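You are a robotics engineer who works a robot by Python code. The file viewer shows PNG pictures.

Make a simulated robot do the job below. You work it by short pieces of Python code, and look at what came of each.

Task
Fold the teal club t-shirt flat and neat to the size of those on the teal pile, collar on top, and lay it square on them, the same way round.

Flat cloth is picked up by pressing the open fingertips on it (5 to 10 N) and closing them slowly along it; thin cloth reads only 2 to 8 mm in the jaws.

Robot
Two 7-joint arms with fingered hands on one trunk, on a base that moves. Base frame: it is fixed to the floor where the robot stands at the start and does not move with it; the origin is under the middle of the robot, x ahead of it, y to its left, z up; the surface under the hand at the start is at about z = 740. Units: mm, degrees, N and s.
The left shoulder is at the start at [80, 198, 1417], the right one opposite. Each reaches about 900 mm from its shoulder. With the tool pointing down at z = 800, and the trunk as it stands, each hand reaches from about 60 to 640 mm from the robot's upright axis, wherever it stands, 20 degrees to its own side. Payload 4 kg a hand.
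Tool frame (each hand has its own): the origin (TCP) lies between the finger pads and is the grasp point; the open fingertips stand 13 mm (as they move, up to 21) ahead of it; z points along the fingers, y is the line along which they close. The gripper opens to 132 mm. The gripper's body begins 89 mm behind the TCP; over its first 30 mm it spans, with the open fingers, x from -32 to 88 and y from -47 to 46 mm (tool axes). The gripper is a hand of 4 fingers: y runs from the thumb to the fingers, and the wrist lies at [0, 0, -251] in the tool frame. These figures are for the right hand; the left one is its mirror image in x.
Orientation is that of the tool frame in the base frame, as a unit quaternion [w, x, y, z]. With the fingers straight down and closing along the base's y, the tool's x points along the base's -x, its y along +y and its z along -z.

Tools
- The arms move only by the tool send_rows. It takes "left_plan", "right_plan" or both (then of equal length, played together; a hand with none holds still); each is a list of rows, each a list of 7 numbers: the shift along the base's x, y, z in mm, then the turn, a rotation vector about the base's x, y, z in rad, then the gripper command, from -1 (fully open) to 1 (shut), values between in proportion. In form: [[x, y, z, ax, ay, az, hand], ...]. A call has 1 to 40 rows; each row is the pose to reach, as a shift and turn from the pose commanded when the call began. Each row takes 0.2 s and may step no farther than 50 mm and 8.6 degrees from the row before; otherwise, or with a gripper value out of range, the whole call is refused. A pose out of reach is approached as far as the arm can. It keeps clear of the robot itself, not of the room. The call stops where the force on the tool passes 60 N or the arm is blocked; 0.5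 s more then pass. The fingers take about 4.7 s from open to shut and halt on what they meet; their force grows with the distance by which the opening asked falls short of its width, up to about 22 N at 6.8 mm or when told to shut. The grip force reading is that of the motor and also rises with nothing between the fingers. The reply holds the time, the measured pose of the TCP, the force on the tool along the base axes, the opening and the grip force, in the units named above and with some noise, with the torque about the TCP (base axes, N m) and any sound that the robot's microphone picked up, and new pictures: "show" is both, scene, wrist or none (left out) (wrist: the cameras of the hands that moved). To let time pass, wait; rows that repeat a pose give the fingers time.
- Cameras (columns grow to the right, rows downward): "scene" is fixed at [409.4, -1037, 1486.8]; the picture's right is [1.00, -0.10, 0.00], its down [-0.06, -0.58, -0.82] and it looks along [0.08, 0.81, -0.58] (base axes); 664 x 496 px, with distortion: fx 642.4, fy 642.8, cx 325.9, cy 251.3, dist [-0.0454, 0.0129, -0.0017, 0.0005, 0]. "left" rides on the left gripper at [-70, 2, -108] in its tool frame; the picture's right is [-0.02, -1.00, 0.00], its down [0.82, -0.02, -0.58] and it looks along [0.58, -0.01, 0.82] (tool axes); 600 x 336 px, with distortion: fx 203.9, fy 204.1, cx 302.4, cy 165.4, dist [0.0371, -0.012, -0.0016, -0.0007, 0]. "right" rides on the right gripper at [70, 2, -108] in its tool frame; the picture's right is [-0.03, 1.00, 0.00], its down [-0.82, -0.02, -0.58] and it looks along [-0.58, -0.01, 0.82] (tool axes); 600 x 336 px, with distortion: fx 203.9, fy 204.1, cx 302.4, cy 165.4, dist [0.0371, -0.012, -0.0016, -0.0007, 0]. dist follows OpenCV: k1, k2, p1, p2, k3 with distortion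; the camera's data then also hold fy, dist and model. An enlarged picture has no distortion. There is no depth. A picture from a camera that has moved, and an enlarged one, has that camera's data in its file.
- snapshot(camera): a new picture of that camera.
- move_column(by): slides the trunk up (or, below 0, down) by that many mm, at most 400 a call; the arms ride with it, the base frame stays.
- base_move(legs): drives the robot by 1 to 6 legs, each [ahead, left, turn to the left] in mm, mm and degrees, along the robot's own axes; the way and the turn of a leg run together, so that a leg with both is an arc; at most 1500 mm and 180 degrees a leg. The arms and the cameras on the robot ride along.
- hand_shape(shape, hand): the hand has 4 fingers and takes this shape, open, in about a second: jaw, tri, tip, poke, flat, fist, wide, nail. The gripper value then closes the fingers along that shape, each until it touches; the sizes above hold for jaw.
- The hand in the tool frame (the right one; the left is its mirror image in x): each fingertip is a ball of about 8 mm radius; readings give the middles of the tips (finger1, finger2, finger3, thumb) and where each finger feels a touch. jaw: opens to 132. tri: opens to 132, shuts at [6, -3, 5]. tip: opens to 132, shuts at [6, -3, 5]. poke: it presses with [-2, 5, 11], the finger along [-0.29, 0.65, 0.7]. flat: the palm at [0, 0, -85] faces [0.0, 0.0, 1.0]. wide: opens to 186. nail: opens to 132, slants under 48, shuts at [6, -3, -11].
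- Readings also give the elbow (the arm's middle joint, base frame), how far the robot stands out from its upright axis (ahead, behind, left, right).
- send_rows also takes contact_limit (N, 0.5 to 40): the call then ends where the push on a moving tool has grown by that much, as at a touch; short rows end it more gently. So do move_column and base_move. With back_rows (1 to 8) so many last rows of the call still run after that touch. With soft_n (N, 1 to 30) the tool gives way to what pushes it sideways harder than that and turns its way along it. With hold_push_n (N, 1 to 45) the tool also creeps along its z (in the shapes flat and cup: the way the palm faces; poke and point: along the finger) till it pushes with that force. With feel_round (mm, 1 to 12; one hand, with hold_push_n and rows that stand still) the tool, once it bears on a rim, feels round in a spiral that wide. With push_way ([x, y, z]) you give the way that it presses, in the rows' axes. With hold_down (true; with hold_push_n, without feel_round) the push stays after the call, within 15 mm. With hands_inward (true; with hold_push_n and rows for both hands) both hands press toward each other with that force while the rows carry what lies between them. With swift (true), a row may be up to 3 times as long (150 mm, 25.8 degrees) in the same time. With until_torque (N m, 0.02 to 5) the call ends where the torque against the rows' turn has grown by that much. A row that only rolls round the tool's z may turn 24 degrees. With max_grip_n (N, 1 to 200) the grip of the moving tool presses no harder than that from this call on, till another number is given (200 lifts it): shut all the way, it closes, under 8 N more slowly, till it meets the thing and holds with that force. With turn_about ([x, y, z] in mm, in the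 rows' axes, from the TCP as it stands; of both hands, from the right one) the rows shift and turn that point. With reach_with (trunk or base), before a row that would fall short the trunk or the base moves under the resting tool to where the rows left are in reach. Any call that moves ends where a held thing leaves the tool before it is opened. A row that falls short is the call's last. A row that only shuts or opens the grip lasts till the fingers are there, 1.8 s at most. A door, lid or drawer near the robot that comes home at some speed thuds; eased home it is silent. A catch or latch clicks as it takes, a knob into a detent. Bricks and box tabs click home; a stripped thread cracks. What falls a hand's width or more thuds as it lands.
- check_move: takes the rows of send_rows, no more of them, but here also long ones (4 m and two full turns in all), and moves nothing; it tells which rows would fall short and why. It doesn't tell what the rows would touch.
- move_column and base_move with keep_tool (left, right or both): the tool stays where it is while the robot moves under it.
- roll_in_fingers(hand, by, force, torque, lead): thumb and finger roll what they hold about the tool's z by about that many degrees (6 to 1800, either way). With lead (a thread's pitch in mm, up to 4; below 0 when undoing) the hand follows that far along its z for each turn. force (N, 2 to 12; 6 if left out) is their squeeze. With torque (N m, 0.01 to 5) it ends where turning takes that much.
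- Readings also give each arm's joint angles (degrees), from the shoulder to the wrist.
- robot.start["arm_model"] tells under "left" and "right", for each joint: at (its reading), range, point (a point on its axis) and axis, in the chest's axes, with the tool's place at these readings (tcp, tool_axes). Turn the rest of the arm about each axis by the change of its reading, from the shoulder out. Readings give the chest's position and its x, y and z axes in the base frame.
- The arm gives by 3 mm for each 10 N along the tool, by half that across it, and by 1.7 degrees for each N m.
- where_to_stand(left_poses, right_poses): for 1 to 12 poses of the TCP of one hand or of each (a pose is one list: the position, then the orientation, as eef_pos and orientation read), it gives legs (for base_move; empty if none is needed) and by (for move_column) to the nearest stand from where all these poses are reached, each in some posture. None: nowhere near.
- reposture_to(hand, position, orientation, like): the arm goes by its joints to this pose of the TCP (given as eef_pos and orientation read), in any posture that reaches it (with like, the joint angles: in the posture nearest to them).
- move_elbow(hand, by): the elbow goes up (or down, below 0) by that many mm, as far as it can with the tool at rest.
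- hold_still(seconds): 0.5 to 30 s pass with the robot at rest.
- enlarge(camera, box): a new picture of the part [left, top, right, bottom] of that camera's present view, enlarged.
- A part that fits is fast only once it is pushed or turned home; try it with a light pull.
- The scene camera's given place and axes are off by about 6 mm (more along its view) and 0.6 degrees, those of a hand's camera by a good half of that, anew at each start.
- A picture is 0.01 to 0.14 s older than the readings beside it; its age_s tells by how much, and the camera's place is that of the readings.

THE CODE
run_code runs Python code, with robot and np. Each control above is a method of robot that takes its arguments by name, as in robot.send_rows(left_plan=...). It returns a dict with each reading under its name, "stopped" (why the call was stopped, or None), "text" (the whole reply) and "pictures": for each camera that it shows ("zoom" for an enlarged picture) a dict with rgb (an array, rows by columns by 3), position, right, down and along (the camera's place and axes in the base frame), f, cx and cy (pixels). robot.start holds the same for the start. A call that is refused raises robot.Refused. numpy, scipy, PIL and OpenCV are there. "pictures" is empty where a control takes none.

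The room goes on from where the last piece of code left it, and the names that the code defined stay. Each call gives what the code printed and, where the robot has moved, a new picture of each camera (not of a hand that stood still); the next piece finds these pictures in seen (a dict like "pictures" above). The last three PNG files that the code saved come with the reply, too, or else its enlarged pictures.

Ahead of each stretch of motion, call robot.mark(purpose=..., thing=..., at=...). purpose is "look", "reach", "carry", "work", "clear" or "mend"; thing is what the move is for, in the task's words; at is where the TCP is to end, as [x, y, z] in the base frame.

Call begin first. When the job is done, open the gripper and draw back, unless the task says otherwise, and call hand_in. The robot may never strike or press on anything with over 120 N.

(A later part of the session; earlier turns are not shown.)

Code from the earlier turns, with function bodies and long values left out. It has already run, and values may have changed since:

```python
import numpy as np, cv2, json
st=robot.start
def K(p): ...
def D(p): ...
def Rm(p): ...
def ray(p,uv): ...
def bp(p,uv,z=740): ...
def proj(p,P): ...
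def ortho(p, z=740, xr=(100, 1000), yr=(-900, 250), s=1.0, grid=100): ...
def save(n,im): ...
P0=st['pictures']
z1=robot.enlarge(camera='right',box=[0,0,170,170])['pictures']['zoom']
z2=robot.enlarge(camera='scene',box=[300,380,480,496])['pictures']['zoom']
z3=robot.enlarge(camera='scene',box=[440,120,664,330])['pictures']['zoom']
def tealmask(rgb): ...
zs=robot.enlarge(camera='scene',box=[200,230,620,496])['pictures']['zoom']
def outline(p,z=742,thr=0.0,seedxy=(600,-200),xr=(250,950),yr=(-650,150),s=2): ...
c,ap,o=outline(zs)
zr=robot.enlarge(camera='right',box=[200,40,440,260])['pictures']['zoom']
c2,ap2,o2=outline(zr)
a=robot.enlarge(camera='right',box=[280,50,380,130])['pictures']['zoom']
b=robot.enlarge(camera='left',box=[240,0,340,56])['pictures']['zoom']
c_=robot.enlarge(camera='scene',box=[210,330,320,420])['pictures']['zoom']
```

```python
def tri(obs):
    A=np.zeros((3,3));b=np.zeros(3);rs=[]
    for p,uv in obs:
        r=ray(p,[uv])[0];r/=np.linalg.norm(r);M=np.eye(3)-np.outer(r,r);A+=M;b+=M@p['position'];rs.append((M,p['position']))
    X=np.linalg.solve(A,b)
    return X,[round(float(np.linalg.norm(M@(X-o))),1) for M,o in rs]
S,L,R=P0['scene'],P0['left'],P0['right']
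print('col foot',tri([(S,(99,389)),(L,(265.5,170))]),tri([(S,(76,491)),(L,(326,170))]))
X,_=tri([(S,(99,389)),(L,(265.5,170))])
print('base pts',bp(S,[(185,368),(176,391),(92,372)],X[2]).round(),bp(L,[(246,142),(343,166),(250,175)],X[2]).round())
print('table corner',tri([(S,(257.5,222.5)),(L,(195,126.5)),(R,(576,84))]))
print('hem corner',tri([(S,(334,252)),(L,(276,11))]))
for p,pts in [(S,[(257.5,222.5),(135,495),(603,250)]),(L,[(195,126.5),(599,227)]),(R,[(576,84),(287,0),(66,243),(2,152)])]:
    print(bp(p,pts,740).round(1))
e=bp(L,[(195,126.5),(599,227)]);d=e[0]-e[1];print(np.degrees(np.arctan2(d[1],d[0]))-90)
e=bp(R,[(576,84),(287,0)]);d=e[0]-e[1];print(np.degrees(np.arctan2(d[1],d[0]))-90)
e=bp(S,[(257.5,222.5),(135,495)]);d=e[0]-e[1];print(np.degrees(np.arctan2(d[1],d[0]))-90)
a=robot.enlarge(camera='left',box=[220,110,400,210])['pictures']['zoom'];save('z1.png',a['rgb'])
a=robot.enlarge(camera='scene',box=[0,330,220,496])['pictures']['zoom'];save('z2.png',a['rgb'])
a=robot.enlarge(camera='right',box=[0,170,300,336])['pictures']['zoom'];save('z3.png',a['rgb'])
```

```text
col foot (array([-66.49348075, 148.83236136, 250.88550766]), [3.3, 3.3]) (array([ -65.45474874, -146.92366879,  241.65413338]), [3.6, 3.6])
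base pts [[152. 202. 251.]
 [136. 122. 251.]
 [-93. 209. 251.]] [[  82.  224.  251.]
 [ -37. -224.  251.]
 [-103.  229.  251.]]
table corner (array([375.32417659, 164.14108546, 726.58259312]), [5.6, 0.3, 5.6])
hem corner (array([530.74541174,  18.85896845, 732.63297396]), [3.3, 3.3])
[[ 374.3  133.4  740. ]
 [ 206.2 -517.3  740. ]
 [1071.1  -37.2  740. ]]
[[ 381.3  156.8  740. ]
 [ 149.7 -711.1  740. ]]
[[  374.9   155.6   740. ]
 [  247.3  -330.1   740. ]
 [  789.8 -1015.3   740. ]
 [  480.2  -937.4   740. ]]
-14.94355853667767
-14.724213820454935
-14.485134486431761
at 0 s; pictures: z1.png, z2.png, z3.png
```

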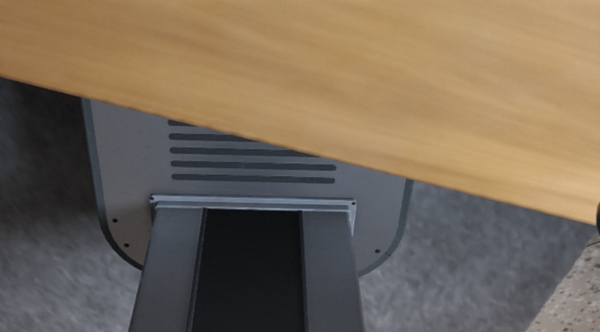

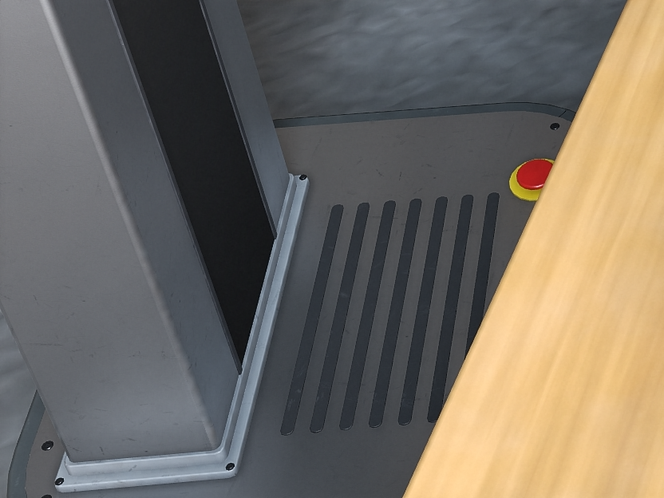

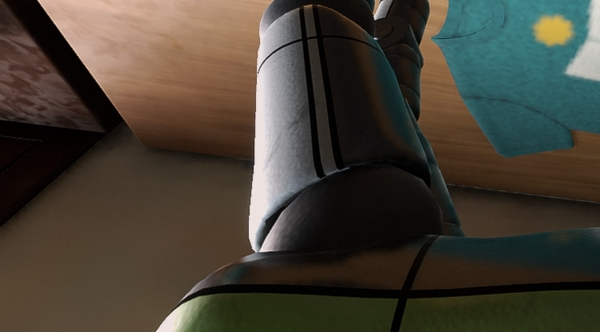

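```python
from scipy.spatial.transform import Rotation as Rot
from scipy.optimize import least_squares
TH=np.radians(-14.8)
U=np.array([np.cos(TH),np.sin(TH),0]);V=np.array([-np.sin(TH),np.cos(TH),0]);Z=np.array([0,0,1.])
RT=np.array([U,V,Z]).T
def W(u,v,z): return u*U+v*V+z*Z
def T(p): return np.array(p,float)@RT
AM=st['arm_model']
def fk(side,q,full=False):
    m=AM[side];Rr=np.eye(3);t=np.zeros(3);pts=[]
    for i in range(7):
        a=np.array(m['axis'][i]);a=a/np.linalg.norm(a);p=np.array(m['point'][i])
        pts.append(Rr@p+t)
        Ri=Rot.from_rotvec(a*np.radians(q[i]-m['at'][i])).as_matrix()
        t=t+Rr@(p-Ri@p);Rr=Rr@Ri
    tp=Rr@np.array(m['tcp'])+t;ta=Rr@np.array(m['tool_axes']).T
    return (tp,ta,np.array(pts)) if full else (tp,ta)
def ik(side,p,Rt,q0=None,w=0.02):
    m=AM[side];lo,hi=np.array(m['range']).T
    q0=np.array(m['at'] if q0 is None else q0,float)
    def f(q):
        tp,ta=fk(side,q)
        return np.r_[tp-p,Rot.from_matrix(ta@Rt.T).as_rotvec()*300,w*(q-q0)]
    r=least_squares(f,np.clip(q0,lo+3.1,hi-3.1),bounds=(lo+3,hi-3))
    return r.x,np.linalg.norm(r.fun[:6])
def tool(yaw,tilt=0,tiltdir=0):
    # table frame; yaw = heading of the tool's x; fingers lean by tilt toward heading tiltdir
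    c,s=np.cos(np.radians(yaw)),np.sin(np.radians(yaw))
    x=np.array([c,s,0]);z=np.array([0,0,-1.]);y=np.cross(z,x)
    d=np.array([np.cos(np.radians(tiltdir)),np.sin(np.radians(tiltdir)),0])
    return Rot.from_rotvec(np.cross(z,d)*np.radians(tilt)).as_matrix()@np.array([x,y,z]).T
pts=dict(hemN=(530,14),hemF=(864,-97),pitN=(435,-262),pitF=(776,-373),neckN=(487,-495),neckF=(597,-530),cuffN=(316,-313),cuffF=(843,-481),sun=(585,-381))
for k,p in pts.items(): print(k,T([*p,0]).round(0)[:2])
for ru,cz in [(60,1426),(100,1426),(60,1330),(100,1330)]:
    print('stand',ru,cz)
    for side,v in [('left',215),('right',-215)]:
        q=None
        for (u,z,tl) in [(590,755,0),(450,950,0),(335,1125,0),(335,1125,25),(705,760,0),(705,760,25)]:
            q,e=ik(side,np.array([u-ru,v,z-cz]),tool(-90,tl,0),q)
            print(' ',side,u,z,tl,q.round(),round(e,1))
```

```text
hemN [509. 149.]
hemF [860. 127.]
pitN [ 487. -142.]
pitF [ 846. -162.]
neckN [ 597. -354.]
neckF [ 713. -360.]
cuffN [ 385. -222.]
cuffF [ 938. -250.]
sun [ 663. -219.]
stand 60 1426
  left 590 755 0 [  2.  25.  -3.  52. 154.  89. -28.] 0.0
  left 450 950 0 [  3. -30.  53.  87. 124. 142. -59.] 0.0
  left 335 1125 0 [  5. -63.  71. 117. 108. 161. -76.] 66.3
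  left 335 1125 25 [ 10. -63.  53. 144. 129. 143. -64.] 7.1
  left 705 760 0 [  1.  53. -12.  20. 161.  67. -19.] 41.9
  left 705 760 25 [ -0.  33. -12.  49. 161.  53. -10.] 19.3
  right 590 755 0 [  2.  18.  14.  40. 155.  86. -27.] 0.0
  right 450 950 0 [  3. -37.  66.  78. 130. 135. -53.] 0.0
  right 335 1125 0 [  5. -63.  71. 117. 109. 161. -77.] 66.0
  right 335 1125 25 [ 12. -63.  53. 144. 129. 143. -65.] 6.9
  right 705 760 0 [  2.  53. -12.  21. 161.  67. -20.] 42.2
  right 705 760 25 [ -0.  33. -12.  49. 161.  53. -10.] 19.9
stand 100 1426
  left 590 755 0 [  2.  15.  -0.  64. 152.  94. -31.] 0.0
  left 450 950 0 [  4. -37.  51.  97. 123. 144. -60.] 0.0
  left 335 1125 0 [  6. -63.  51. 139. 108. 161. -78.] 71.3
  left 335 1125 25 [ 19. -63.  55. 144. 120. 158. -83.] 37.3
  left 705 760 0 [  2.  51. -12.  20. 161.  68. -20.] 15.0
  left 705 760 25 [  0.  23. -12.  64. 161.  59. -14.] 14.3
  right 590 755 0 [  3.   6.  22.  48. 153.  90. -29.] 0.0
  right 450 950 0 [  4. -46.  66.  86. 130. 134. -53.] 0.0
  right 335 1125 0 [  7. -63.  51. 139. 109. 161. -78.] 71.1
  right 335 1125 25 [ 21. -63.  55. 144. 121. 158. -84.] 36.8
  right 705 760 0 [  2.  51. -12.  21. 161.  68. -21.] 15.3
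  right 705 760 25 [  0.  23. -12.  64. 161.  59. -14.] 15.0
stand 60 1330
  left 590 755 0 [  2.  17.   5.  73. 141. 116. -41.] 0.0
  left 450 950 0 [  3. -44.  87.  74. 112. 157. -71.] 0.0
  left 335 1125 0 [  5. -63.  76. 121. 108. 161. -76.] 133.6
  left 335 1125 25 [  8. -63.  66. 144. 112. 161. -77.] 42.9
  left 705 760 0 [  2.  56.  -8.  24. 155.  85. -26.] 0.4
  left 705 760 25 [  2.  20.   2.  68. 159.  77. -24.] 0.0
  right 590 755 0 [  2.   6.  31.  53. 145. 110. -38.] 0.0
  right 450 950 0 [  3. -48.  92.  69. 118. 150. -65.] 0.0
  right 335 1125 0 [  5. -63.  76. 121. 109. 161. -77.] 133.2
  right 335 1125 25 [  9. -63.  66. 144. 113. 161. -77.] 42.6
  right 705 760 0 [  2.  56.  -8.  24. 155.  85. -26.] 0.4
  right 705 760 25 [  2.  21.   2.  68. 159.  77. -24.] 0.0
stand 100 1330
  left 590 755 0 [  2.   9.   7.  82. 139. 121. -44.] 0.0
  left 450 950 0 [  3. -54.  86.  84. 111. 158. -72.] 0.0
  left 335 1125 0 [  6. -63.  54. 144. 108. 161. -78.] 139.3
  left 335 1125 25 [ 11. -63.  64. 144. 113. 161. -79.] 69.1
  left 705 760 0 [  2.  33.   7.  45. 148. 103. -34.] 0.1
  left 705 760 25 [  2.   9.  10.  74. 158.  81. -25.] 0.0
  right 590 755 0 [  3.  -5.  37.  60. 143. 113. -40.] 0.0
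  right 450 950 0 [  4. -59.  92.  80. 118. 150. -66.] 0.0
  right 335 1125 0 [  7. -63.  54. 144. 109. 161. -78.] 138.9
  right 335 1125 25 [ 12. -63.  64. 144. 114. 161. -79.] 68.7
  right 705 760 0 [  2.  33.   7.  45. 148. 103. -34.] 0.1
  right 705 760 25 [  2.   9.  10.  74. 158.  81. -26.] 0.0
at 0 s; pictures: none, as the robot has not moved
```

```python
def ikm(side,p,Rt,seeds=None):
    best=None
    for q0 in seeds or [[3,-30,53,87,124,142,-59],[2,20,2,68,159,77,-24],[5,-55,40,130,150,100,-30]]:
        q,e=ik(side,p,Rt,q0,w=0.005)
        if best is None or e<best[1]: best=(q,e)
        if e<0.5: break
    return best
xs=list(range(250,801,50))
for tl in [-20,0,25,45,65]:
    print('tilt',tl,'   ahead:',xs)
    for dz in [-200,-250,-300,-350,-450,-550,-600,-670]:
        print('  dz',dz,' '.join(' ok ' if ikm('left',np.array([x,215,dz]),tool(-90,tl,0))[1]<1 else '  . ' for x in xs))
```

```text
tilt -20    ahead: [250, 300, 350, 400, 450, 500, 550, 600, 650, 700, 750, 800]
  dz -200   .    .    .    .    .    .    .    .    .    .    .    . 
  dz -250   .    .    .    .    .    .    .    .    .    .    .    . 
  dz -300   .    .    .    .    .    .    .   ok    .    .    .    . 
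  dz -350   .    .    .    .    .    .   ok   ok    .    .    .    . 
  dz -450   .    .   ok   ok   ok   ok   ok   ok    .    .    .    . 
  dz -550  ok   ok   ok   ok   ok   ok   ok    .    .    .    .    . 
  dz -600  ok   ok   ok   ok   ok   ok    .    .    .    .    .    . 
  dz -670  ok   ok   ok   ok   ok    .    .    .    .    .    .    . 
tilt 0    ahead: [250, 300, 350, 400, 450, 500, 550, 600, 650, 700, 750, 800]
  dz -200   .    .    .    .    .    .    .   ok   ok   ok    .    . 
  dz -250   .    .    .    .    .    .   ok   ok   ok   ok    .    . 
  dz -300   .    .    .    .    .    .   ok   ok   ok   ok    .    . 
  dz -350   .    .    .    .   ok   ok   ok   ok   ok   ok    .    . 
  dz -450  ok   ok   ok   ok   ok   ok   ok   ok   ok    .    .    . 
  dz -550  ok   ok   ok   ok   ok   ok   ok   ok   ok    .    .    . 
  dz -600  ok   ok   ok   ok   ok   ok   ok   ok    .    .    .    . 
  dz -670  ok   ok   ok   ok   ok   ok   ok    .    .    .    .    . 
tilt 25    ahead: [250, 300, 350, 400, 450, 500, 550, 600, 650, 700, 750, 800]
  dz -200   .    .    .    .    .   ok   ok   ok   ok   ok   ok   ok 
  dz -250   .    .   ok   ok   ok   ok   ok   ok   ok   ok   ok   ok 
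  dz -300   .   ok   ok   ok   ok   ok   ok   ok   ok   ok   ok   ok 
  dz -350   .   ok   ok   ok   ok   ok   ok   ok   ok   ok   ok   ok 
  dz -450  ok   ok   ok   ok   ok   ok   ok   ok   ok   ok   ok    . 
  dz -550   .    .   ok   ok   ok   ok   ok   ok   ok   ok    .    . 
  dz -600   .    .    .   ok   ok   ok   ok   ok    .    .    .    . 
  dz -670   .    .    .    .    .    .    .    .    .    .    .    . 
tilt 45    ahead: [250, 300, 350, 400, 450, 500, 550, 600, 650, 700, 750, 800]
  dz -200   .    .   ok   ok   ok   ok   ok   ok   ok   ok   ok   ok 
  dz -250   .    .    .   ok   ok   ok   ok   ok   ok   ok   ok   ok 
  dz -300   .    .    .   ok   ok   ok   ok   ok   ok   ok   ok   ok 
  dz -350   .    .    .   ok   ok   ok   ok   ok   ok   ok   ok   ok 
  dz -450   .    .    .    .    .   ok   ok   ok   ok    .    .    . 
  dz -550  ok    .    .    .    .    .    .    .    .    .    .    . 
  dz -600  ok    .    .    .    .    .    .    .    .    .    .    . 
  dz -670  ok    .   ok   ok   ok    .    .    .    .    .    .    . 
tilt 65    ahead: [250, 300, 350, 400, 450, 500, 550, 600, 650, 700, 750, 800]
  dz -200   .    .    .    .   ok   ok   ok   ok   ok   ok   ok   ok 
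  dz -250   .    .    .    .    .   ok   ok   ok   ok   ok    .    . 
  dz -300   .    .    .    .    .    .    .    .    .    .    .    . 
  dz -350   .    .    .    .    .    .    .    .    .    .    .    . 
  dz -450   .   ok    .    .    .    .    .    .    .    .    .    . 
  dz -550   .    .   ok   ok   ok   ok   ok   ok   ok   ok   ok    . 
  dz -600   .    .   ok   ok   ok   ok   ok   ok   ok   ok    .    . 
  dz -670   .    .   ok   ok   ok    .    .    .    .    .    .    .
at 0 s; pictures: none, as the robot has not moved
```

```python
last=dict(st)
def upd(r):
    global last
    last.update({k:v for k,v in r.items() if k!='pictures'});return r
def base_to(u,v,hd,**kw):
    x,y,h=last['robot x, y, heading'];d=W(u,v,0)[:2]-[x,y];dh=np.radians(hd+np.degrees(TH)-h)
    a=-np.radians(h)-dh/2;s=np.sinc(dh/2/np.pi)
    al=np.array([[np.cos(a),-np.sin(a)],[np.sin(a),np.cos(a)]])@d/s
    return upd(robot.base_move(legs=[[float(al[0]),float(al[1]),float(np.degrees(dh))]],**kw))
robot.mark(purpose='reach',thing='teal club t-shirt',at=W(570,-320,760).round().tolist())
r=base_to(30,-105,0)
print(r['text'])
print(T([*r['robot x, y, heading'][:2],0]))
```

```text
clock: 1.9
left_eef_pos: [443.1, -241.9, 941.9]
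left_orientation: [0.0, 0.12, 0.993, 0.001]
left_force: [0.7, -1.4, 0.5]
left_ft_torque: [0.11, 0.03, -0.17]
left_grip_width: 131.9
left_grasp_force: 0.1
left_shape: jaw
left_fingertips: [[-17.7, 73.7, 5.3], [18.2, 74.5, 4.9], [19.0, -73.8, 5.0], [-17.9, -73.6, 5.6]]
left_joint angles: [-29.5, 8.8, 17.7, 82.9, 125.5, 140.8, -115.0]
left_elbow: [224.0, -33.0, 1117.0]
right_eef_pos: [256.1, -498.9, 1002.2]
right_orientation: [0.0, 0.121, 0.993, 0.002]
right_force: [0.8, -1.1, -0.7]
right_ft_torque: [0.23, 0.12, 0.07]
right_grip_width: 131.9
right_grasp_force: 0.1
right_shape: jaw
right_fingertips: [[17.7, 74.1, 4.7], [-18.1, 74.3, 5.7], [-17.8, -73.5, 4.8], [18.1, -74.2, 4.4]]
right_joint angles: [23.8, -40.2, 62.6, 92.9, 114.2, 154.7, 0.5]
right_elbow: [24.0, -319.0, 1147.0]
trunk travel left (down, up): [-826.0, 14.0]
robot x, y, heading: [1.5, -112.8, -13.8]
stands out: [550.0, 280.0, 290.0, 400.0]
chest position: [3.7, -118.1, 1426.4]
chest axes: [[0.971, -0.2389, -0.0013], [0.2389, 0.971, 0.0025], [0.0007, -0.0027, 1.0]]
[  30.26451658 -108.6745096     0.        ]
at 2 s; pictures: scene, right, left
```

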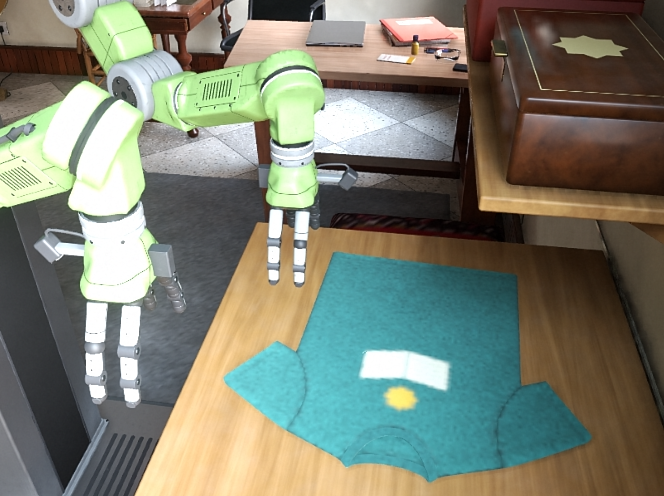

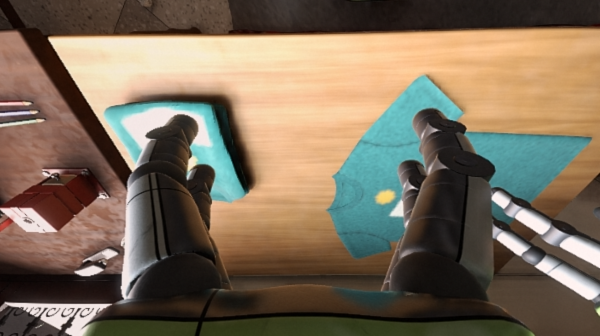

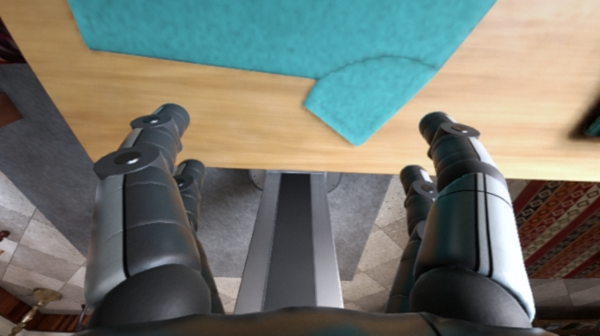

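```python
P1=dict(seen)
from scipy.interpolate import PchipInterpolator
from scipy.spatial.transform import Slerp
def pose(side,r=None):
    r=r or last
    q=r[side+'_orientation']
    return T(r[side+'_eef_pos']),RT.T@Rot.from_quat([q[1],q[2],q[3],q[0]]).as_matrix()
def g_of(w): return float(np.clip(1-2*w/132,-1,1))
grip={'left':132,'right':132}
def mkrows(side,wps,n,ease=True,start=None):
    # wps: list of (fraction,pos,R,opening) in the table frame; None keeps the last
    p0,R0=start or pose(side)
    ts=[0];ps=[p0];Rs=[R0];gs=[grip[side]]
    for t,p,Rr,g in wps:
        ts.append(t);ps.append(ps[-1] if p is None else np.array(p,float));Rs.append(Rs[-1] if Rr is None else Rr);gs.append(gs[-1] if g is None else g)
    s=np.arange(1,n+1)/n
    if ease: s=0.5*s+0.5*(s*s*(3-2*s))
    s=np.clip(s,0,1)
    P=PchipInterpolator(ts,np.array(ps))(s);Q=Slerp(ts,Rot.from_matrix(np.array(Rs)))(s).as_matrix();G=np.interp(s,ts,gs)
    return [[*map(float,RT@(p-p0)),*map(float,RT@Rot.from_matrix(q@R0.T).as_rotvec()),g_of(g)] for p,q,g in zip(P,Q,G)],gs[-1]
def steps(rows):
    a=np.vstack([np.zeros(7),rows]);d=np.linalg.norm(np.diff(a[:,:3],axis=0),axis=1).max()
    rr=Rot.from_rotvec(a[:,3:6]);return round(d,1),round(float(np.degrees((rr[1:]*rr[:-1].inv()).magnitude().max())),1)
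def rep(r):
    print('stopped:',r['stopped'],'clock',r.get('clock'))
    for s in ['left','right']:
        p,Rr=pose(s)
        print(' ',s,p.round(1),'z',Rr[:,2].round(2),'x',Rr[:,0].round(2),'F',T(last[s+'_force']).round(1),'w',last[s+'_grip_width'],'gf',last[s+'_grasp_force'],'q',np.round(last[s+'_joint angles']))
    print('  chest',T(last['chest position']).round())
    for ln in r['text'].split('\n'):
        if ':' not in ln or not any(ln.startswith(k) for k in ['clock','left_','right_','trunk','robot x','stands','chest']) or 'touch' in ln: print('  >',ln)
def go(L=None,Rr=None,n=10,check=False,ease=True,**kw):
    pl={};gg={}
    for s,w in [('left',L),('right',Rr)]:
        if w: pl[s+'_plan'],gg[s]=mkrows(s,w,n,ease)
    if check:
        print({k:steps(v) for k,v in pl.items()});print(robot.check_move(**pl)['text']);return
    r=upd(robot.send_rows(**pl,**kw));grip.update(gg);rep(r);return r
for s in ['left','right']: print(pose(s)[0],pose(s)[1].round(2))
Lw=[(0.15,None,None,40),(1,(500,30,930),tool(-130),40)]
Lw=[(1,(500,30,930),tool(-130),40)]
Rw=[(1,(440,-410,1090),tool(180,28,0),40)]
go(Lw,Rw,16,check=True)
```

```text
[ 490.19177234 -120.68656236  941.9       ] [[-1.   -0.02 -0.  ]
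 [-0.02  1.    0.  ]
 [ 0.    0.   -1.  ]]
[ 375.04535846 -416.92852997 1002.2       ] [[-1.   -0.02 -0.  ]
 [-0.02  1.    0.  ]
 [ 0.    0.   -1.  ]]
{'left_plan': (np.float64(11.8), 3.8), 'right_plan': (np.float64(8.5), 2.2)}
every row is in reach
left fingertips at the last pose, as now bent (base frame): [[463.0, -26.0, 923.0], [434.0, -47.0, 923.0], [519.0, -168.0, 924.0], [548.0, -147.0, 924.0]]
right fingertips at the last pose, as now bent (base frame): [[327.0, -431.0, 1076.0], [357.0, -440.0, 1093.0], [319.0, -583.0, 1093.0], [289.0, -574.0, 1076.0]]
at 2 s; pictures: scene
```

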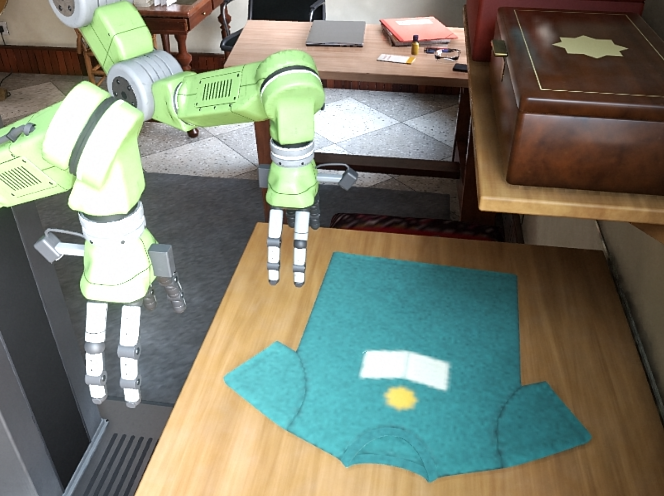

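```python
robot.mark(purpose='look',thing='teal pile and the shelf over the shirt',at=W(380,-430,1075).round().tolist())
Lw=[(1,(510,40,930),tool(-130),40)]
Rw=[(1,(380,-430,1075),tool(180,23,0),40)]
r=go(Lw,Rw,16)
```

```text
stopped: None clock 6.4
  left [509.5  42.  928. ] z [ 0.01 -0.   -1.  ] x [-0.64 -0.77 -0.  ] F [ 0.4 -1.2  1.3] w 39.9 gf 0.1 q [ -8.   4.  16.  90. 126. 140. -87.]
  right [ 379.4 -428.1 1073.8] z [ 0.39 -0.   -0.92] x [-0.92 -0.   -0.39] F [ 1.   1.4 -0.4] w 41.3 gf 0.0 q [ 38. -41.  48. 123. 138. 143.   5.]
  chest [  34. -110. 1426.]
  > left joints allow a turn about the tool's z of: [90.0, -260.0]
  > right joints allow a turn about the tool's z of: [180.0, 0.0]
at 6 s; pictures: scene, right, left
```

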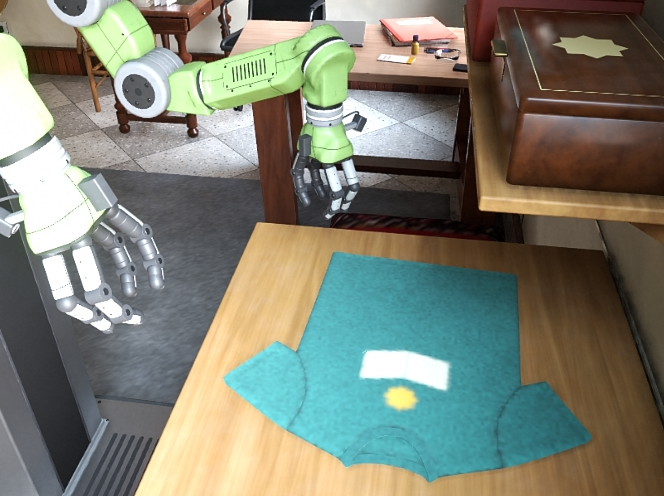

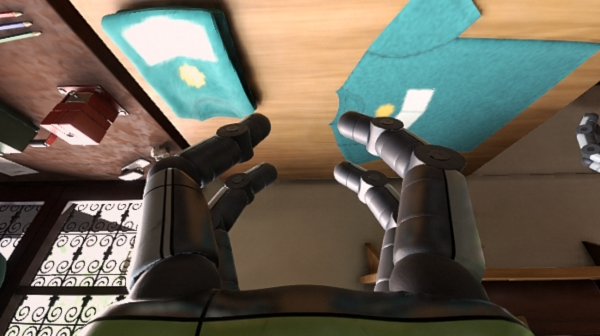

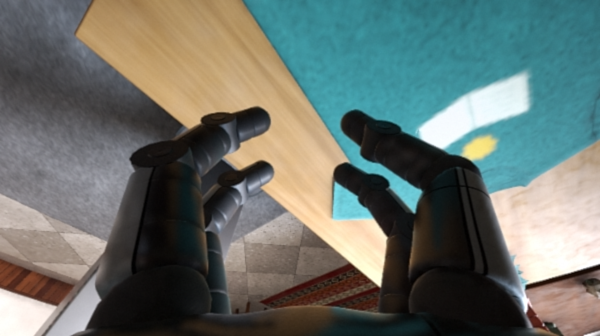

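```python
P2=dict(seen)
zp=robot.enlarge(camera='right',box=[90,0,270,130])['pictures']['zoom']
zsh=robot.enlarge(camera='right',box=[340,220,560,336])['pictures']['zoom']
save('z1.png',cv2.resize(zp['rgb'],None,fx=2,fy=2,interpolation=cv2.INTER_CUBIC))
save('z2.png',cv2.resize((255*(zsh['rgb']/255.)**0.6).astype(np.uint8),None,fx=2,fy=2,interpolation=cv2.INTER_CUBIC))
def orthoT(p,z=742,ur=(300,1050),vr=(-800,280),s=1.0,grid=50):
    q=dict(p);q['position']=T(p['position'])
    for k in ['right','down','along']: q[k]=T(p[k])
    return ortho(q,z,ur,vr,s,grid)
def toT(p):
    q=dict(p);q['position']=T(p['position'])
    for k in ['right','down','along']: q[k]=T(p[k])
    return q
X,e=tri([(P2['scene'],(479,203)),(P2['right'],(360,279))]);print(T(X),e)
save('o1.png',orthoT(P2['right']))
```

```text
[ 725.36028194 -319.49742756 1135.27575928] [12.7, 12.7]
at 6 s; pictures: z1.png, z2.png, o1.png
```

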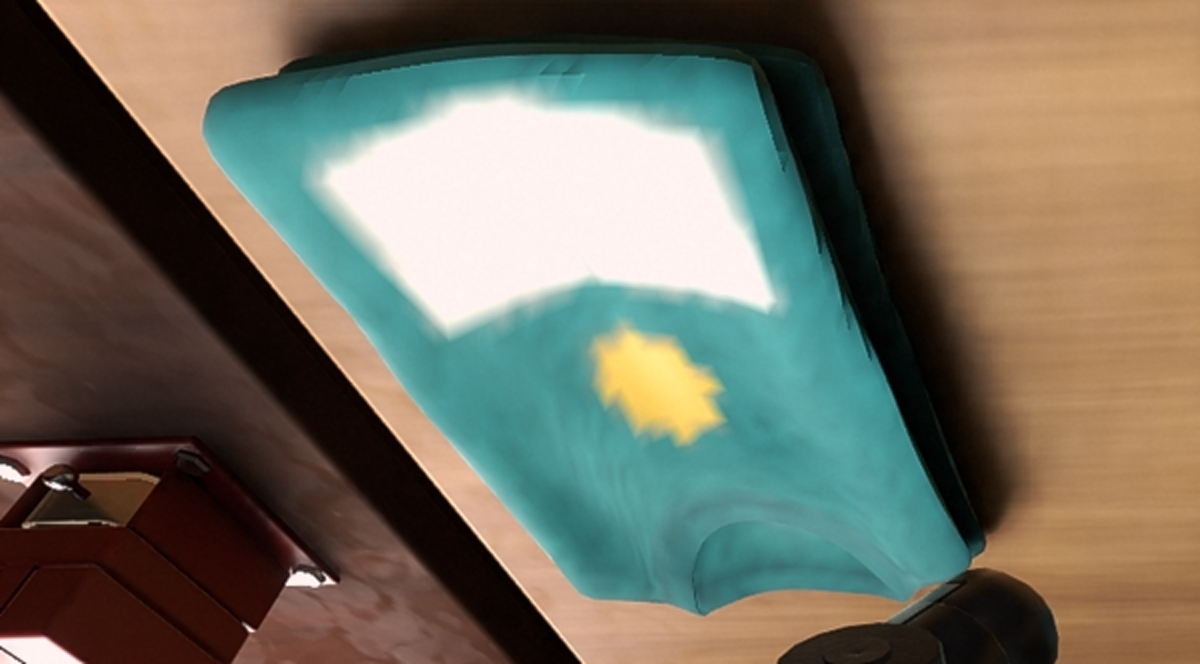

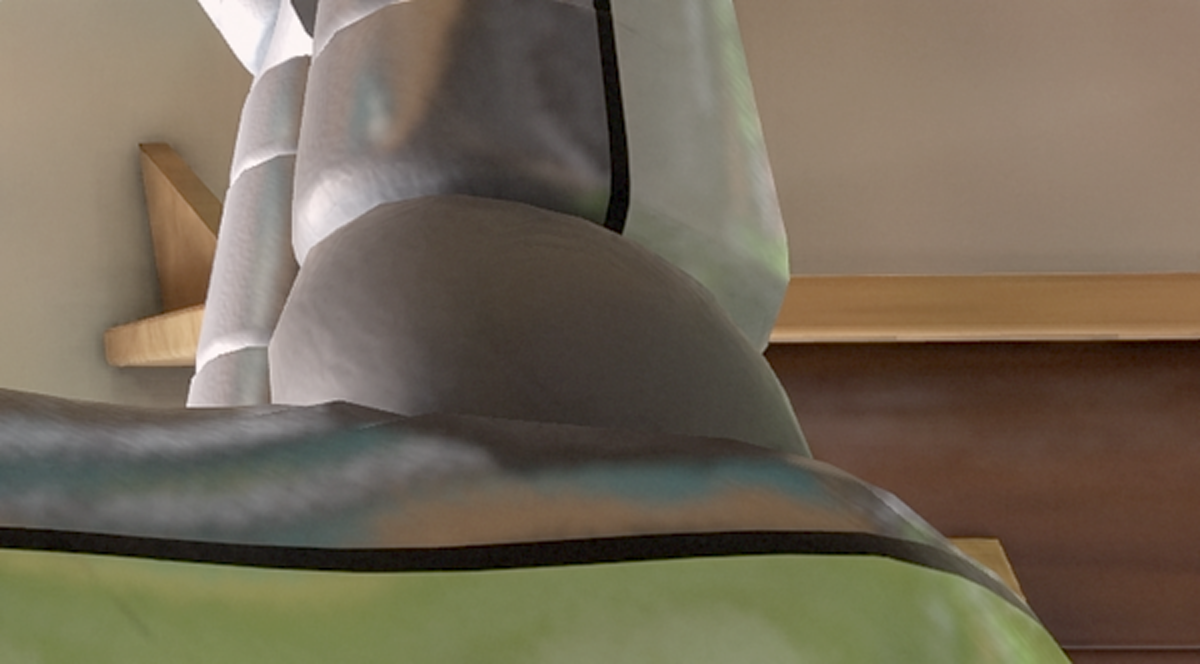

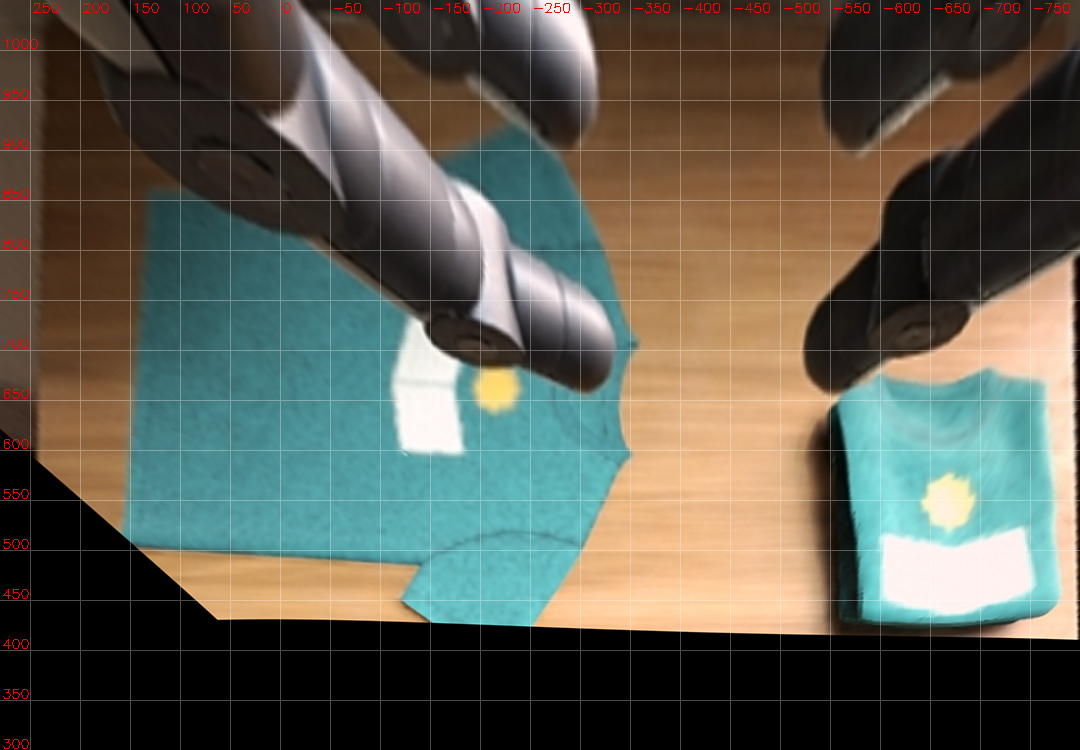

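```python
def hit(p,uv,axis,val):
    q=toT(p);r=ray(q,[uv])[0];t=(val-q['position'][axis])/r[axis];return q['position']+t*r
for wall in [1035,1045,1055]:
    a=hit(zsh,(53,165),0,wall);b=hit(zsh,(53,181),0,wall);c=hit(zsh,(72,72),0,wall)
    f=hit(P2['scene'],(479,198),1,a[1]);f2=hit(P2['scene'],(479,209),1,a[1])
    print(a.round(),b.round(),c.round(),'| front',f.round(),f2.round(),'| front edge by right cam',hit(zsh,(500,137),0,f[0]).round(),hit(zsh,(500,153),0,f[0]).round())
# pile: sun centre and book corners
def blob(p,kind,near,rad):
    f=p['rgb'].astype(float)
    m=((f[...,0]>200)&(f[...,1]>170)&(f[...,0]-f[...,2]>40)) if kind=='sun' else (f.min(2)>215)
    yy,xx=np.mgrid[:m.shape[0],:m.shape[1]];m&=(xx-near[0])**2+(yy-near[1])**2<rad**2
    return xx[m].mean(),yy[m].mean(),m.sum()
s0=blob(P0['right'],'sun',(14,86),30);s2=blob(P2['right'],'sun',(192,75),25);print(s0,s2)
X,e=tri([(z1,(59,168)),(zp,(328,191))]);print('sun',T(X),e)
X,e=tri([(z1,(118,147)),(zp,(388,153))]);print('book corner',T(X),e)
X,e=tri([(z1,(87,292)),(zp,(351,307))]);print('neck R',T(X),e)
X,e=tri([(z1,(203,305)),(zp,(453,299))]);print('neck L',T(X),e)
X,e=tri([(z1,(112,38)),(zp,(377,31))]);print('near left top corner',T(X),e)
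X,e=tri([(z1,(254,292)),(zp,(492,274))]);print('far left bottom corner',T(X),e)
save('o1.png',orthoT(zp,z=772,ur=(380,720),vr=(-820,-500),s=3,grid=20))
save('o2.png',orthoT(z1,z=772,ur=(380,720),vr=(-820,-500),s=3,grid=20))
save('o3.png',orthoT(P1['right'],z=772,ur=(380,720),vr=(-820,-500),s=3,grid=20))
```

```text
[1035. -260. 1104.] [1035. -262. 1121.] [1035. -220. 1000.] | front [ 729. -260. 1122.] [ 731. -260. 1107.] | front edge by right cam [ 729.   -8. 1107.] [ 729.  -13. 1117.]
[1045. -258. 1104.] [1045. -260. 1120.] [1045. -217.  998.] | front [ 730. -258. 1120.] [ 732. -258. 1106.] | front edge by right cam [ 730.   -7. 1107.] [ 730.  -13. 1117.]
[1055. -255. 1103.] [1055. -258. 1120.] [1055. -214.  997.] | front [ 730. -255. 1119.] [ 732. -255. 1105.] | front edge by right cam [ 730.   -7. 1107.] [ 730.  -13. 1117.]
(np.float64(9.3841059602649), np.float64(88.21192052980132), np.int64(151)) (np.float64(190.84615384615384), np.float64(77.51442307692308), np.int64(208))
sun [ 527.83831231 -650.53305298  769.58115827] [0.4, 0.4]
book corner [ 494.97564224 -589.01115526  776.20098535] [0.2, 0.2]
neck R [ 659.28947035 -691.14655947  766.45799736] [0.1, 0.1]
neck L [ 651.74819841 -586.48464324  765.57130653] [0.7, 0.7]
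near left top corner [ 420.1370238  -568.69364538  769.32672424] [0.9, 0.9]
far left bottom corner [ 636.56064784 -546.37042344  748.85978269] [0.4, 0.4]
at 6 s; pictures: o1.png, o2.png, o3.png
```

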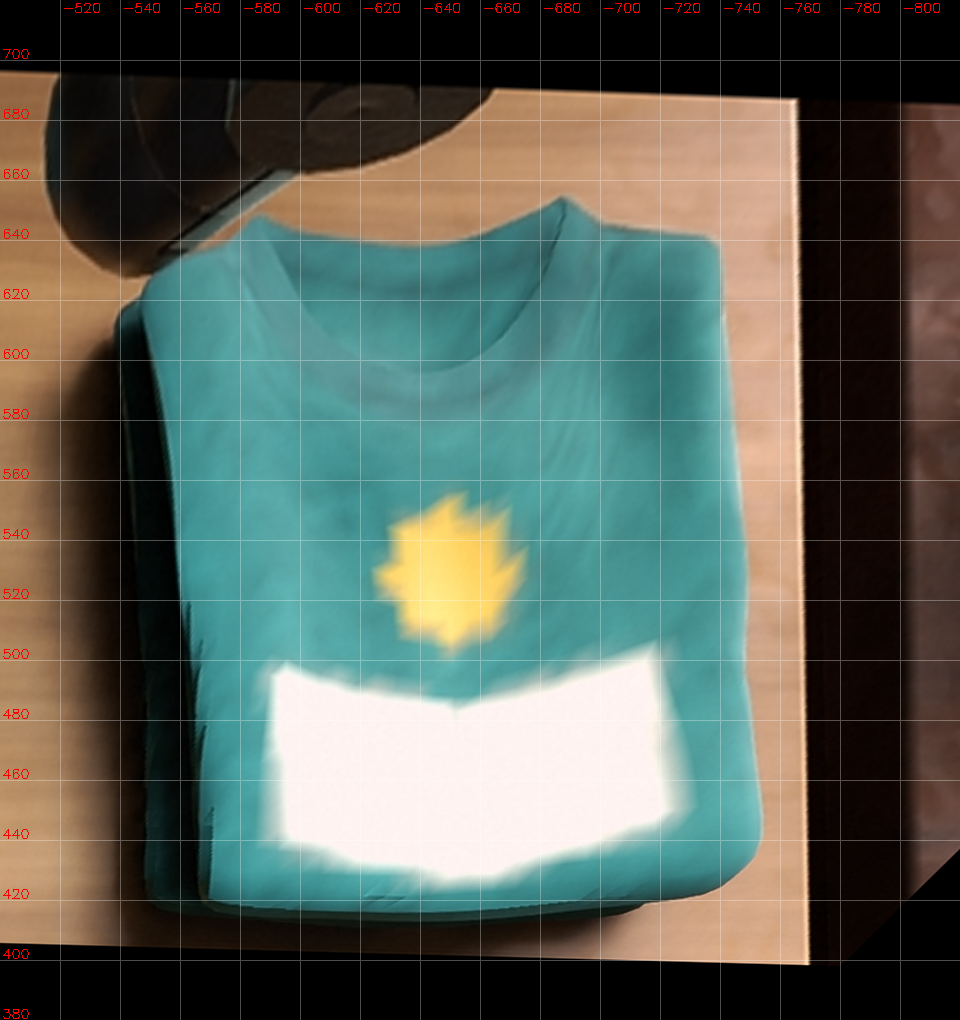

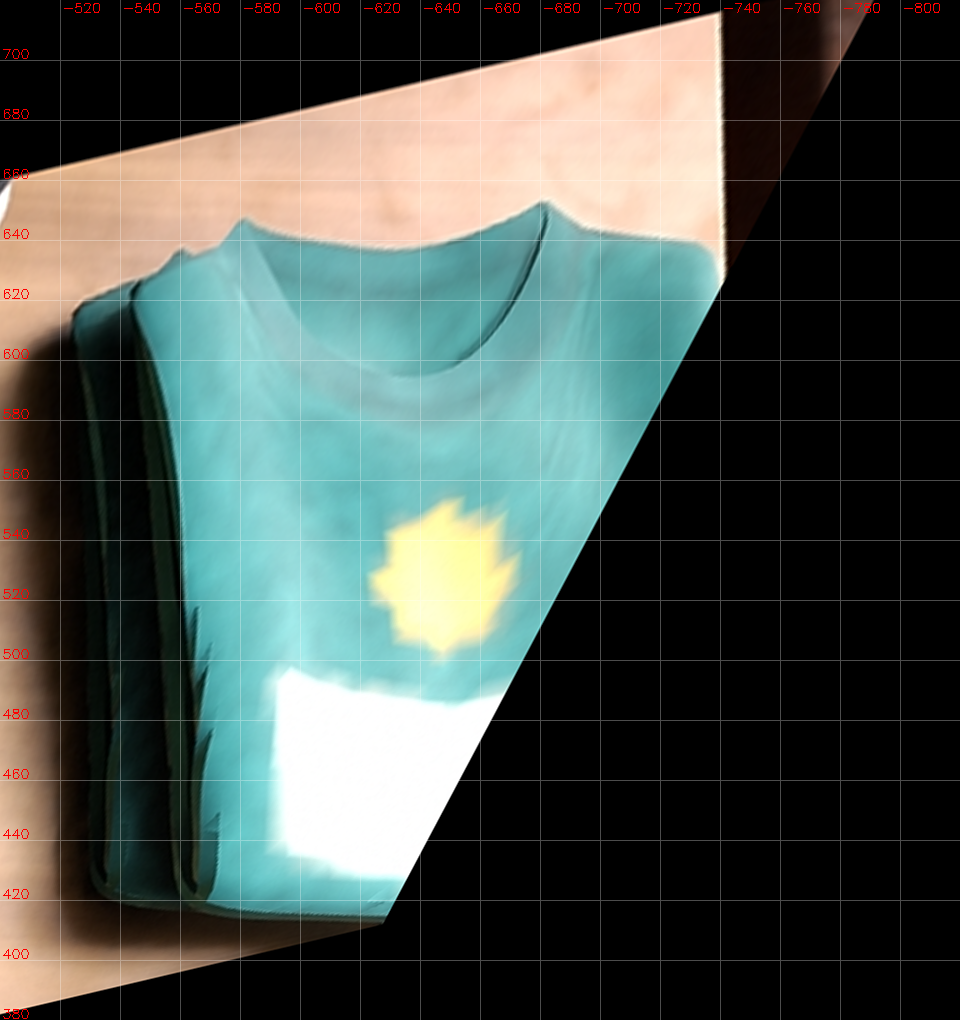

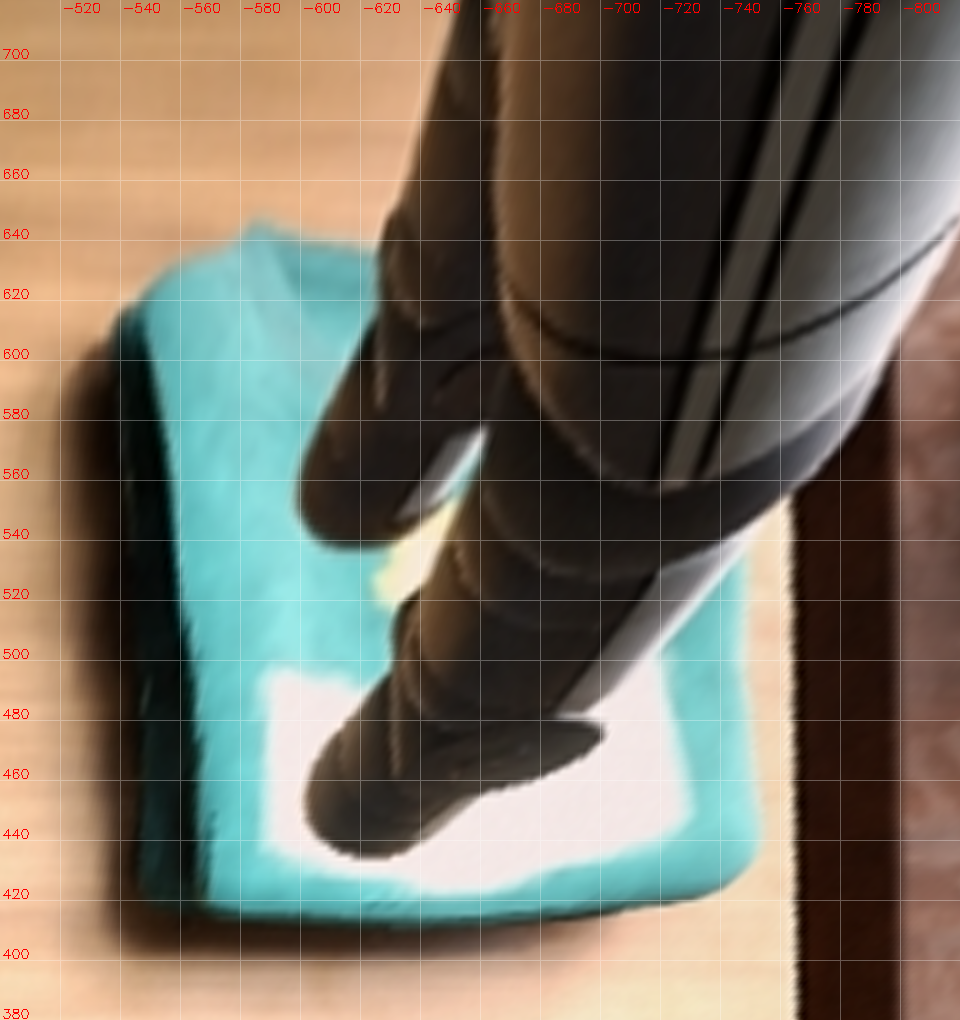

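```python
print(r['text'])
# wrist housing extents from the first scene picture (left hand vertical)
S0=P0['scene']
for uv in [(293,4),(320,35),(270,30)]:
    rr=ray(S0,[uv])[0];w=np.array([458.7,-16.7,1192.6]);t=(w-S0['position'])@rr/(rr@rr);print(uv,(S0['position']+t*rr-w).round(),np.linalg.norm(S0['position']+t*rr-w).round())
for uv in [(192,18),(236,40),(165,80)]:
    rr=ray(S0,[uv])[0];w=np.array([338.3,-311.5,1253.8]);t=(w-S0['position'])@rr/(rr@rr);print(uv,(S0['position']+t*rr-w).round(),np.linalg.norm(S0['position']+t*rr-w).round())
a=robot.enlarge(camera='scene',box=[200,10,460,240])['pictures']['zoom'];save('z1.png',a['rgb'])
a=robot.enlarge(camera='scene',box=[0,160,220,350])['pictures']['zoom'];save('z2.png',a['rgb'])
```

```text
clock: 6.4
left_eef_pos: [503.3, -89.5, 928.0]
left_orientation: [0.002, -0.302, 0.953, -0.002]
left_force: [0.1, -1.3, 1.3]
left_ft_torque: [0.13, 0.13, -0.07]
left_grip_width: 39.9
left_grasp_force: 0.1
left_shape: jaw
left_fingertips: [[-18.3, 27.6, 4.9], [17.8, 28.4, 5.0], [17.9, -28.8, 5.4], [-17.5, -27.6, 4.4]]
left_joint angles: [-7.7, 4.0, 15.5, 89.9, 125.9, 140.3, -87.4]
left_elbow: [222.0, 22.0, 1103.0]
right_eef_pos: [257.5, -510.8, 1073.8]
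right_orientation: [0.199, 0.126, 0.972, -0.026]
right_force: [1.3, 1.1, -0.4]
right_ft_torque: [-0.22, 0.25, -0.11]
right_grip_width: 41.3
right_grasp_force: 0.0
right_shape: jaw
right_fingertips: [[17.9, 28.1, 4.9], [-18.4, 27.7, 5.4], [-18.2, -27.6, 4.9], [18.2, -28.8, 4.8]]
right_joint angles: [37.6, -40.7, 48.1, 122.6, 138.3, 142.9, 4.6]
right_elbow: [-0.0, -284.0, 1127.0]
left joints allow a turn about the tool's z of: [90.0, -260.0]
right joints allow a turn about the tool's z of: [180.0, 0.0]
trunk travel left (down, up): [-826.0, 14.0]
robot x, y, heading: [1.5, -112.4, -13.8]
stands out: [550.0, 280.0, 280.0, 390.0]
chest position: [4.4, -114.6, 1426.5]
chest axes: [[0.9711, -0.2387, -0.0013], [0.2387, 0.9711, 0.0002], [0.0013, -0.0005, 1.0]]
(293, 4) [-2.  9. 34.] 36.0
(320, 35) [ 39.  -6. -10.] 41.0
(270, 30) [-39.  -0.  -2.] 39.0
(192, 18) [-7.  9. 36.] 37.0
(236, 40) [40.  5. 11.] 42.0
(165, 80) [-42. -16. -25.] 51.0
at 6 s; pictures: z1.png, z2.png
```

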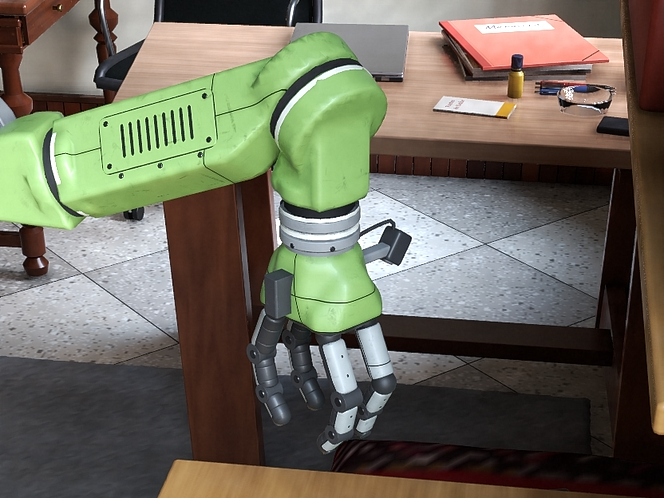

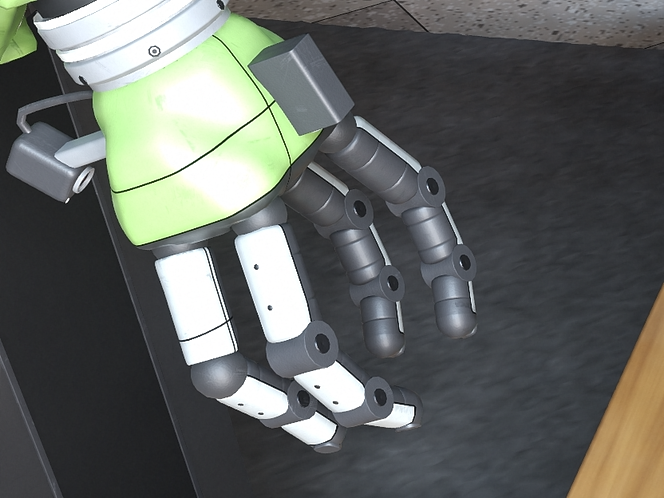

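```python
def frame(phi):
    f=np.radians(phi);return np.array([np.sin(f),-np.cos(f),0]),np.array([np.cos(f),np.sin(f),0])
def arm_eval(side,p,Rt,cz,ru=30,rv=-109,hd=1.0,q0=None):
    Rz=Rot.from_euler('z',hd,degrees=True).as_matrix()
    pc=Rz.T@(np.array(p,float)-[ru+3,rv,cz])
    q,e=ikm(side,pc,Rz.T@Rt,None if q0 is None else [q0,[3,-30,53,87,124,142,-59],[2,20,2,68,159,77,-24]])
    return q,e
for phi,Cc in [(25,(550,-140)),(30,(555,-140))]:
  ea,eb=frame(phi);C=np.array([*Cc,0.])
  for cz in [1426,1395,1365]:
    print('phi',phi,'chest',cz)
    for side,al in [('left',-220),('right',186)]:
        out=[]
        for nm,b,z,tl in [('A',-120,1135,30),('A',-120,1135,22),('AB',-10,1030,22),('B',95,920,15),('BC',20,850,15),('C',-70,765,20),('C',-70,765,10)]:
            p=C+al*ea+b*eb+[0,0,z];q,e=arm_eval(side,p,tool(-90+phi,tl,phi),cz);out.append(f'{nm}{tl}:{e:.0f}')
        p=[588,116,755] if side=='left' else [562,-290,755]
        q,e=arm_eval(side,p,tool(-93.4),cz);out.append(f'pinch:{e:.0f}')
        print('  ',side,out)
```

```text
phi 25 chest 1426
   left ['A30:0', 'A22:6', 'AB22:0', 'B15:0', 'BC15:0', 'C20:0', 'C10:0', 'pinch:0']
   right ['A30:0', 'A22:0', 'AB22:0', 'B15:0', 'BC15:0', 'C20:37', 'C10:0', 'pinch:0']
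phi 25 chest 1395
   left ['A30:11', 'A22:25', 'AB22:0', 'B15:0', 'BC15:0', 'C20:0', 'C10:0', 'pinch:0']
   right ['A30:0', 'A22:0', 'AB22:0', 'B15:0', 'BC15:0', 'C20:25', 'C10:0', 'pinch:0']
phi 25 chest 1365
   left ['A30:27', 'A22:43', 'AB22:0', 'B15:0', 'BC15:0', 'C20:0', 'C10:0', 'pinch:0']
   right ['A30:0', 'A22:6', 'AB22:0', 'B15:0', 'BC15:0', 'C20:14', 'C10:0', 'pinch:0']
phi 30 chest 1426
   left ['A30:6', 'A22:15', 'AB22:0', 'B15:0', 'BC15:0', 'C20:0', 'C10:0', 'pinch:0']
   right ['A30:0', 'A22:0', 'AB22:0', 'B15:0', 'BC15:1', 'C20:43', 'C10:5', 'pinch:0']
phi 30 chest 1395
   left ['A30:23', 'A22:34', 'AB22:0', 'B15:0', 'BC15:0', 'C20:0', 'C10:0', 'pinch:0']
   right ['A30:0', 'A22:0', 'AB22:0', 'B15:0', 'BC15:0', 'C20:31', 'C10:0', 'pinch:0']
phi 30 chest 1365
   left ['A30:39', 'A22:51', 'AB22:0', 'B15:0', 'BC15:0', 'C20:0', 'C10:0', 'pinch:0']
   right ['A30:0', 'A22:0', 'AB22:0', 'B15:0', 'BC15:0', 'C20:19', 'C10:0', 'pinch:0']
at 6 s; pictures: none, as the robot has not moved
```

```python
Rp=tool(-93.4)
Lw=[(1,(588,116,805),Rp,50)]
Rw=[(0.5,(490,-350,950),tool(-140,10,0),None),(1,(562,-290,805),Rp,50)]
go(Lw,Rw,15,check=True)
```

```text
{'left_plan': (np.float64(13.6), 3.1), 'right_plan': (np.float64(29.2), 7.8)}
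every row is in reach
left fingertips at the last pose, as now bent (base frame): [[577.0, -13.0, 800.0], [566.0, -47.0, 801.0], [619.0, -64.0, 800.0], [630.0, -30.0, 800.0]]
right fingertips at the last pose, as now bent (base frame): [[437.0, -432.0, 800.0], [448.0, -398.0, 800.0], [502.0, -415.0, 800.0], [490.0, -449.0, 800.0]]
at 6 s; pictures: scene
```

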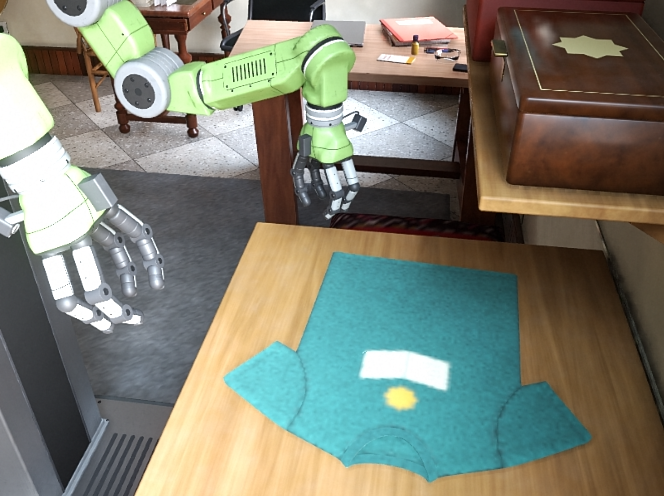

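```python
robot.mark(purpose='reach',thing='teal club t-shirt, side fold line at shoulder and hem',at=W(562,-290,755).round().tolist())
r=go(Lw,Rw,15)
```

```text
stopped: None clock 10.6
  left [587.9 115.8 804.7] z [-0.01 -0.   -1.  ] x [-0.06 -1.    0.01] F [ 0.1 -1.6 -0.1] w 50.0 gf 0.0 q [  2.  29.  -5.  57. 151.  97. -36.]
  right [ 562.5 -289.7  805.1] z [ 0.  0. -1.] x [-0.06 -1.   -0.  ] F [ 2.2  1.5 -1.8] w 50.4 gf 0.0 q [ -1.  12.  17.  54. 150.  99. -25.]
  chest [  36. -109. 1426.]
  > left joints allow a turn about the tool's z of: [130.0, -200.0]
  > right joints allow a turn about the tool's z of: [200.0, -150.0]
at 11 s; pictures: scene, right, left
```

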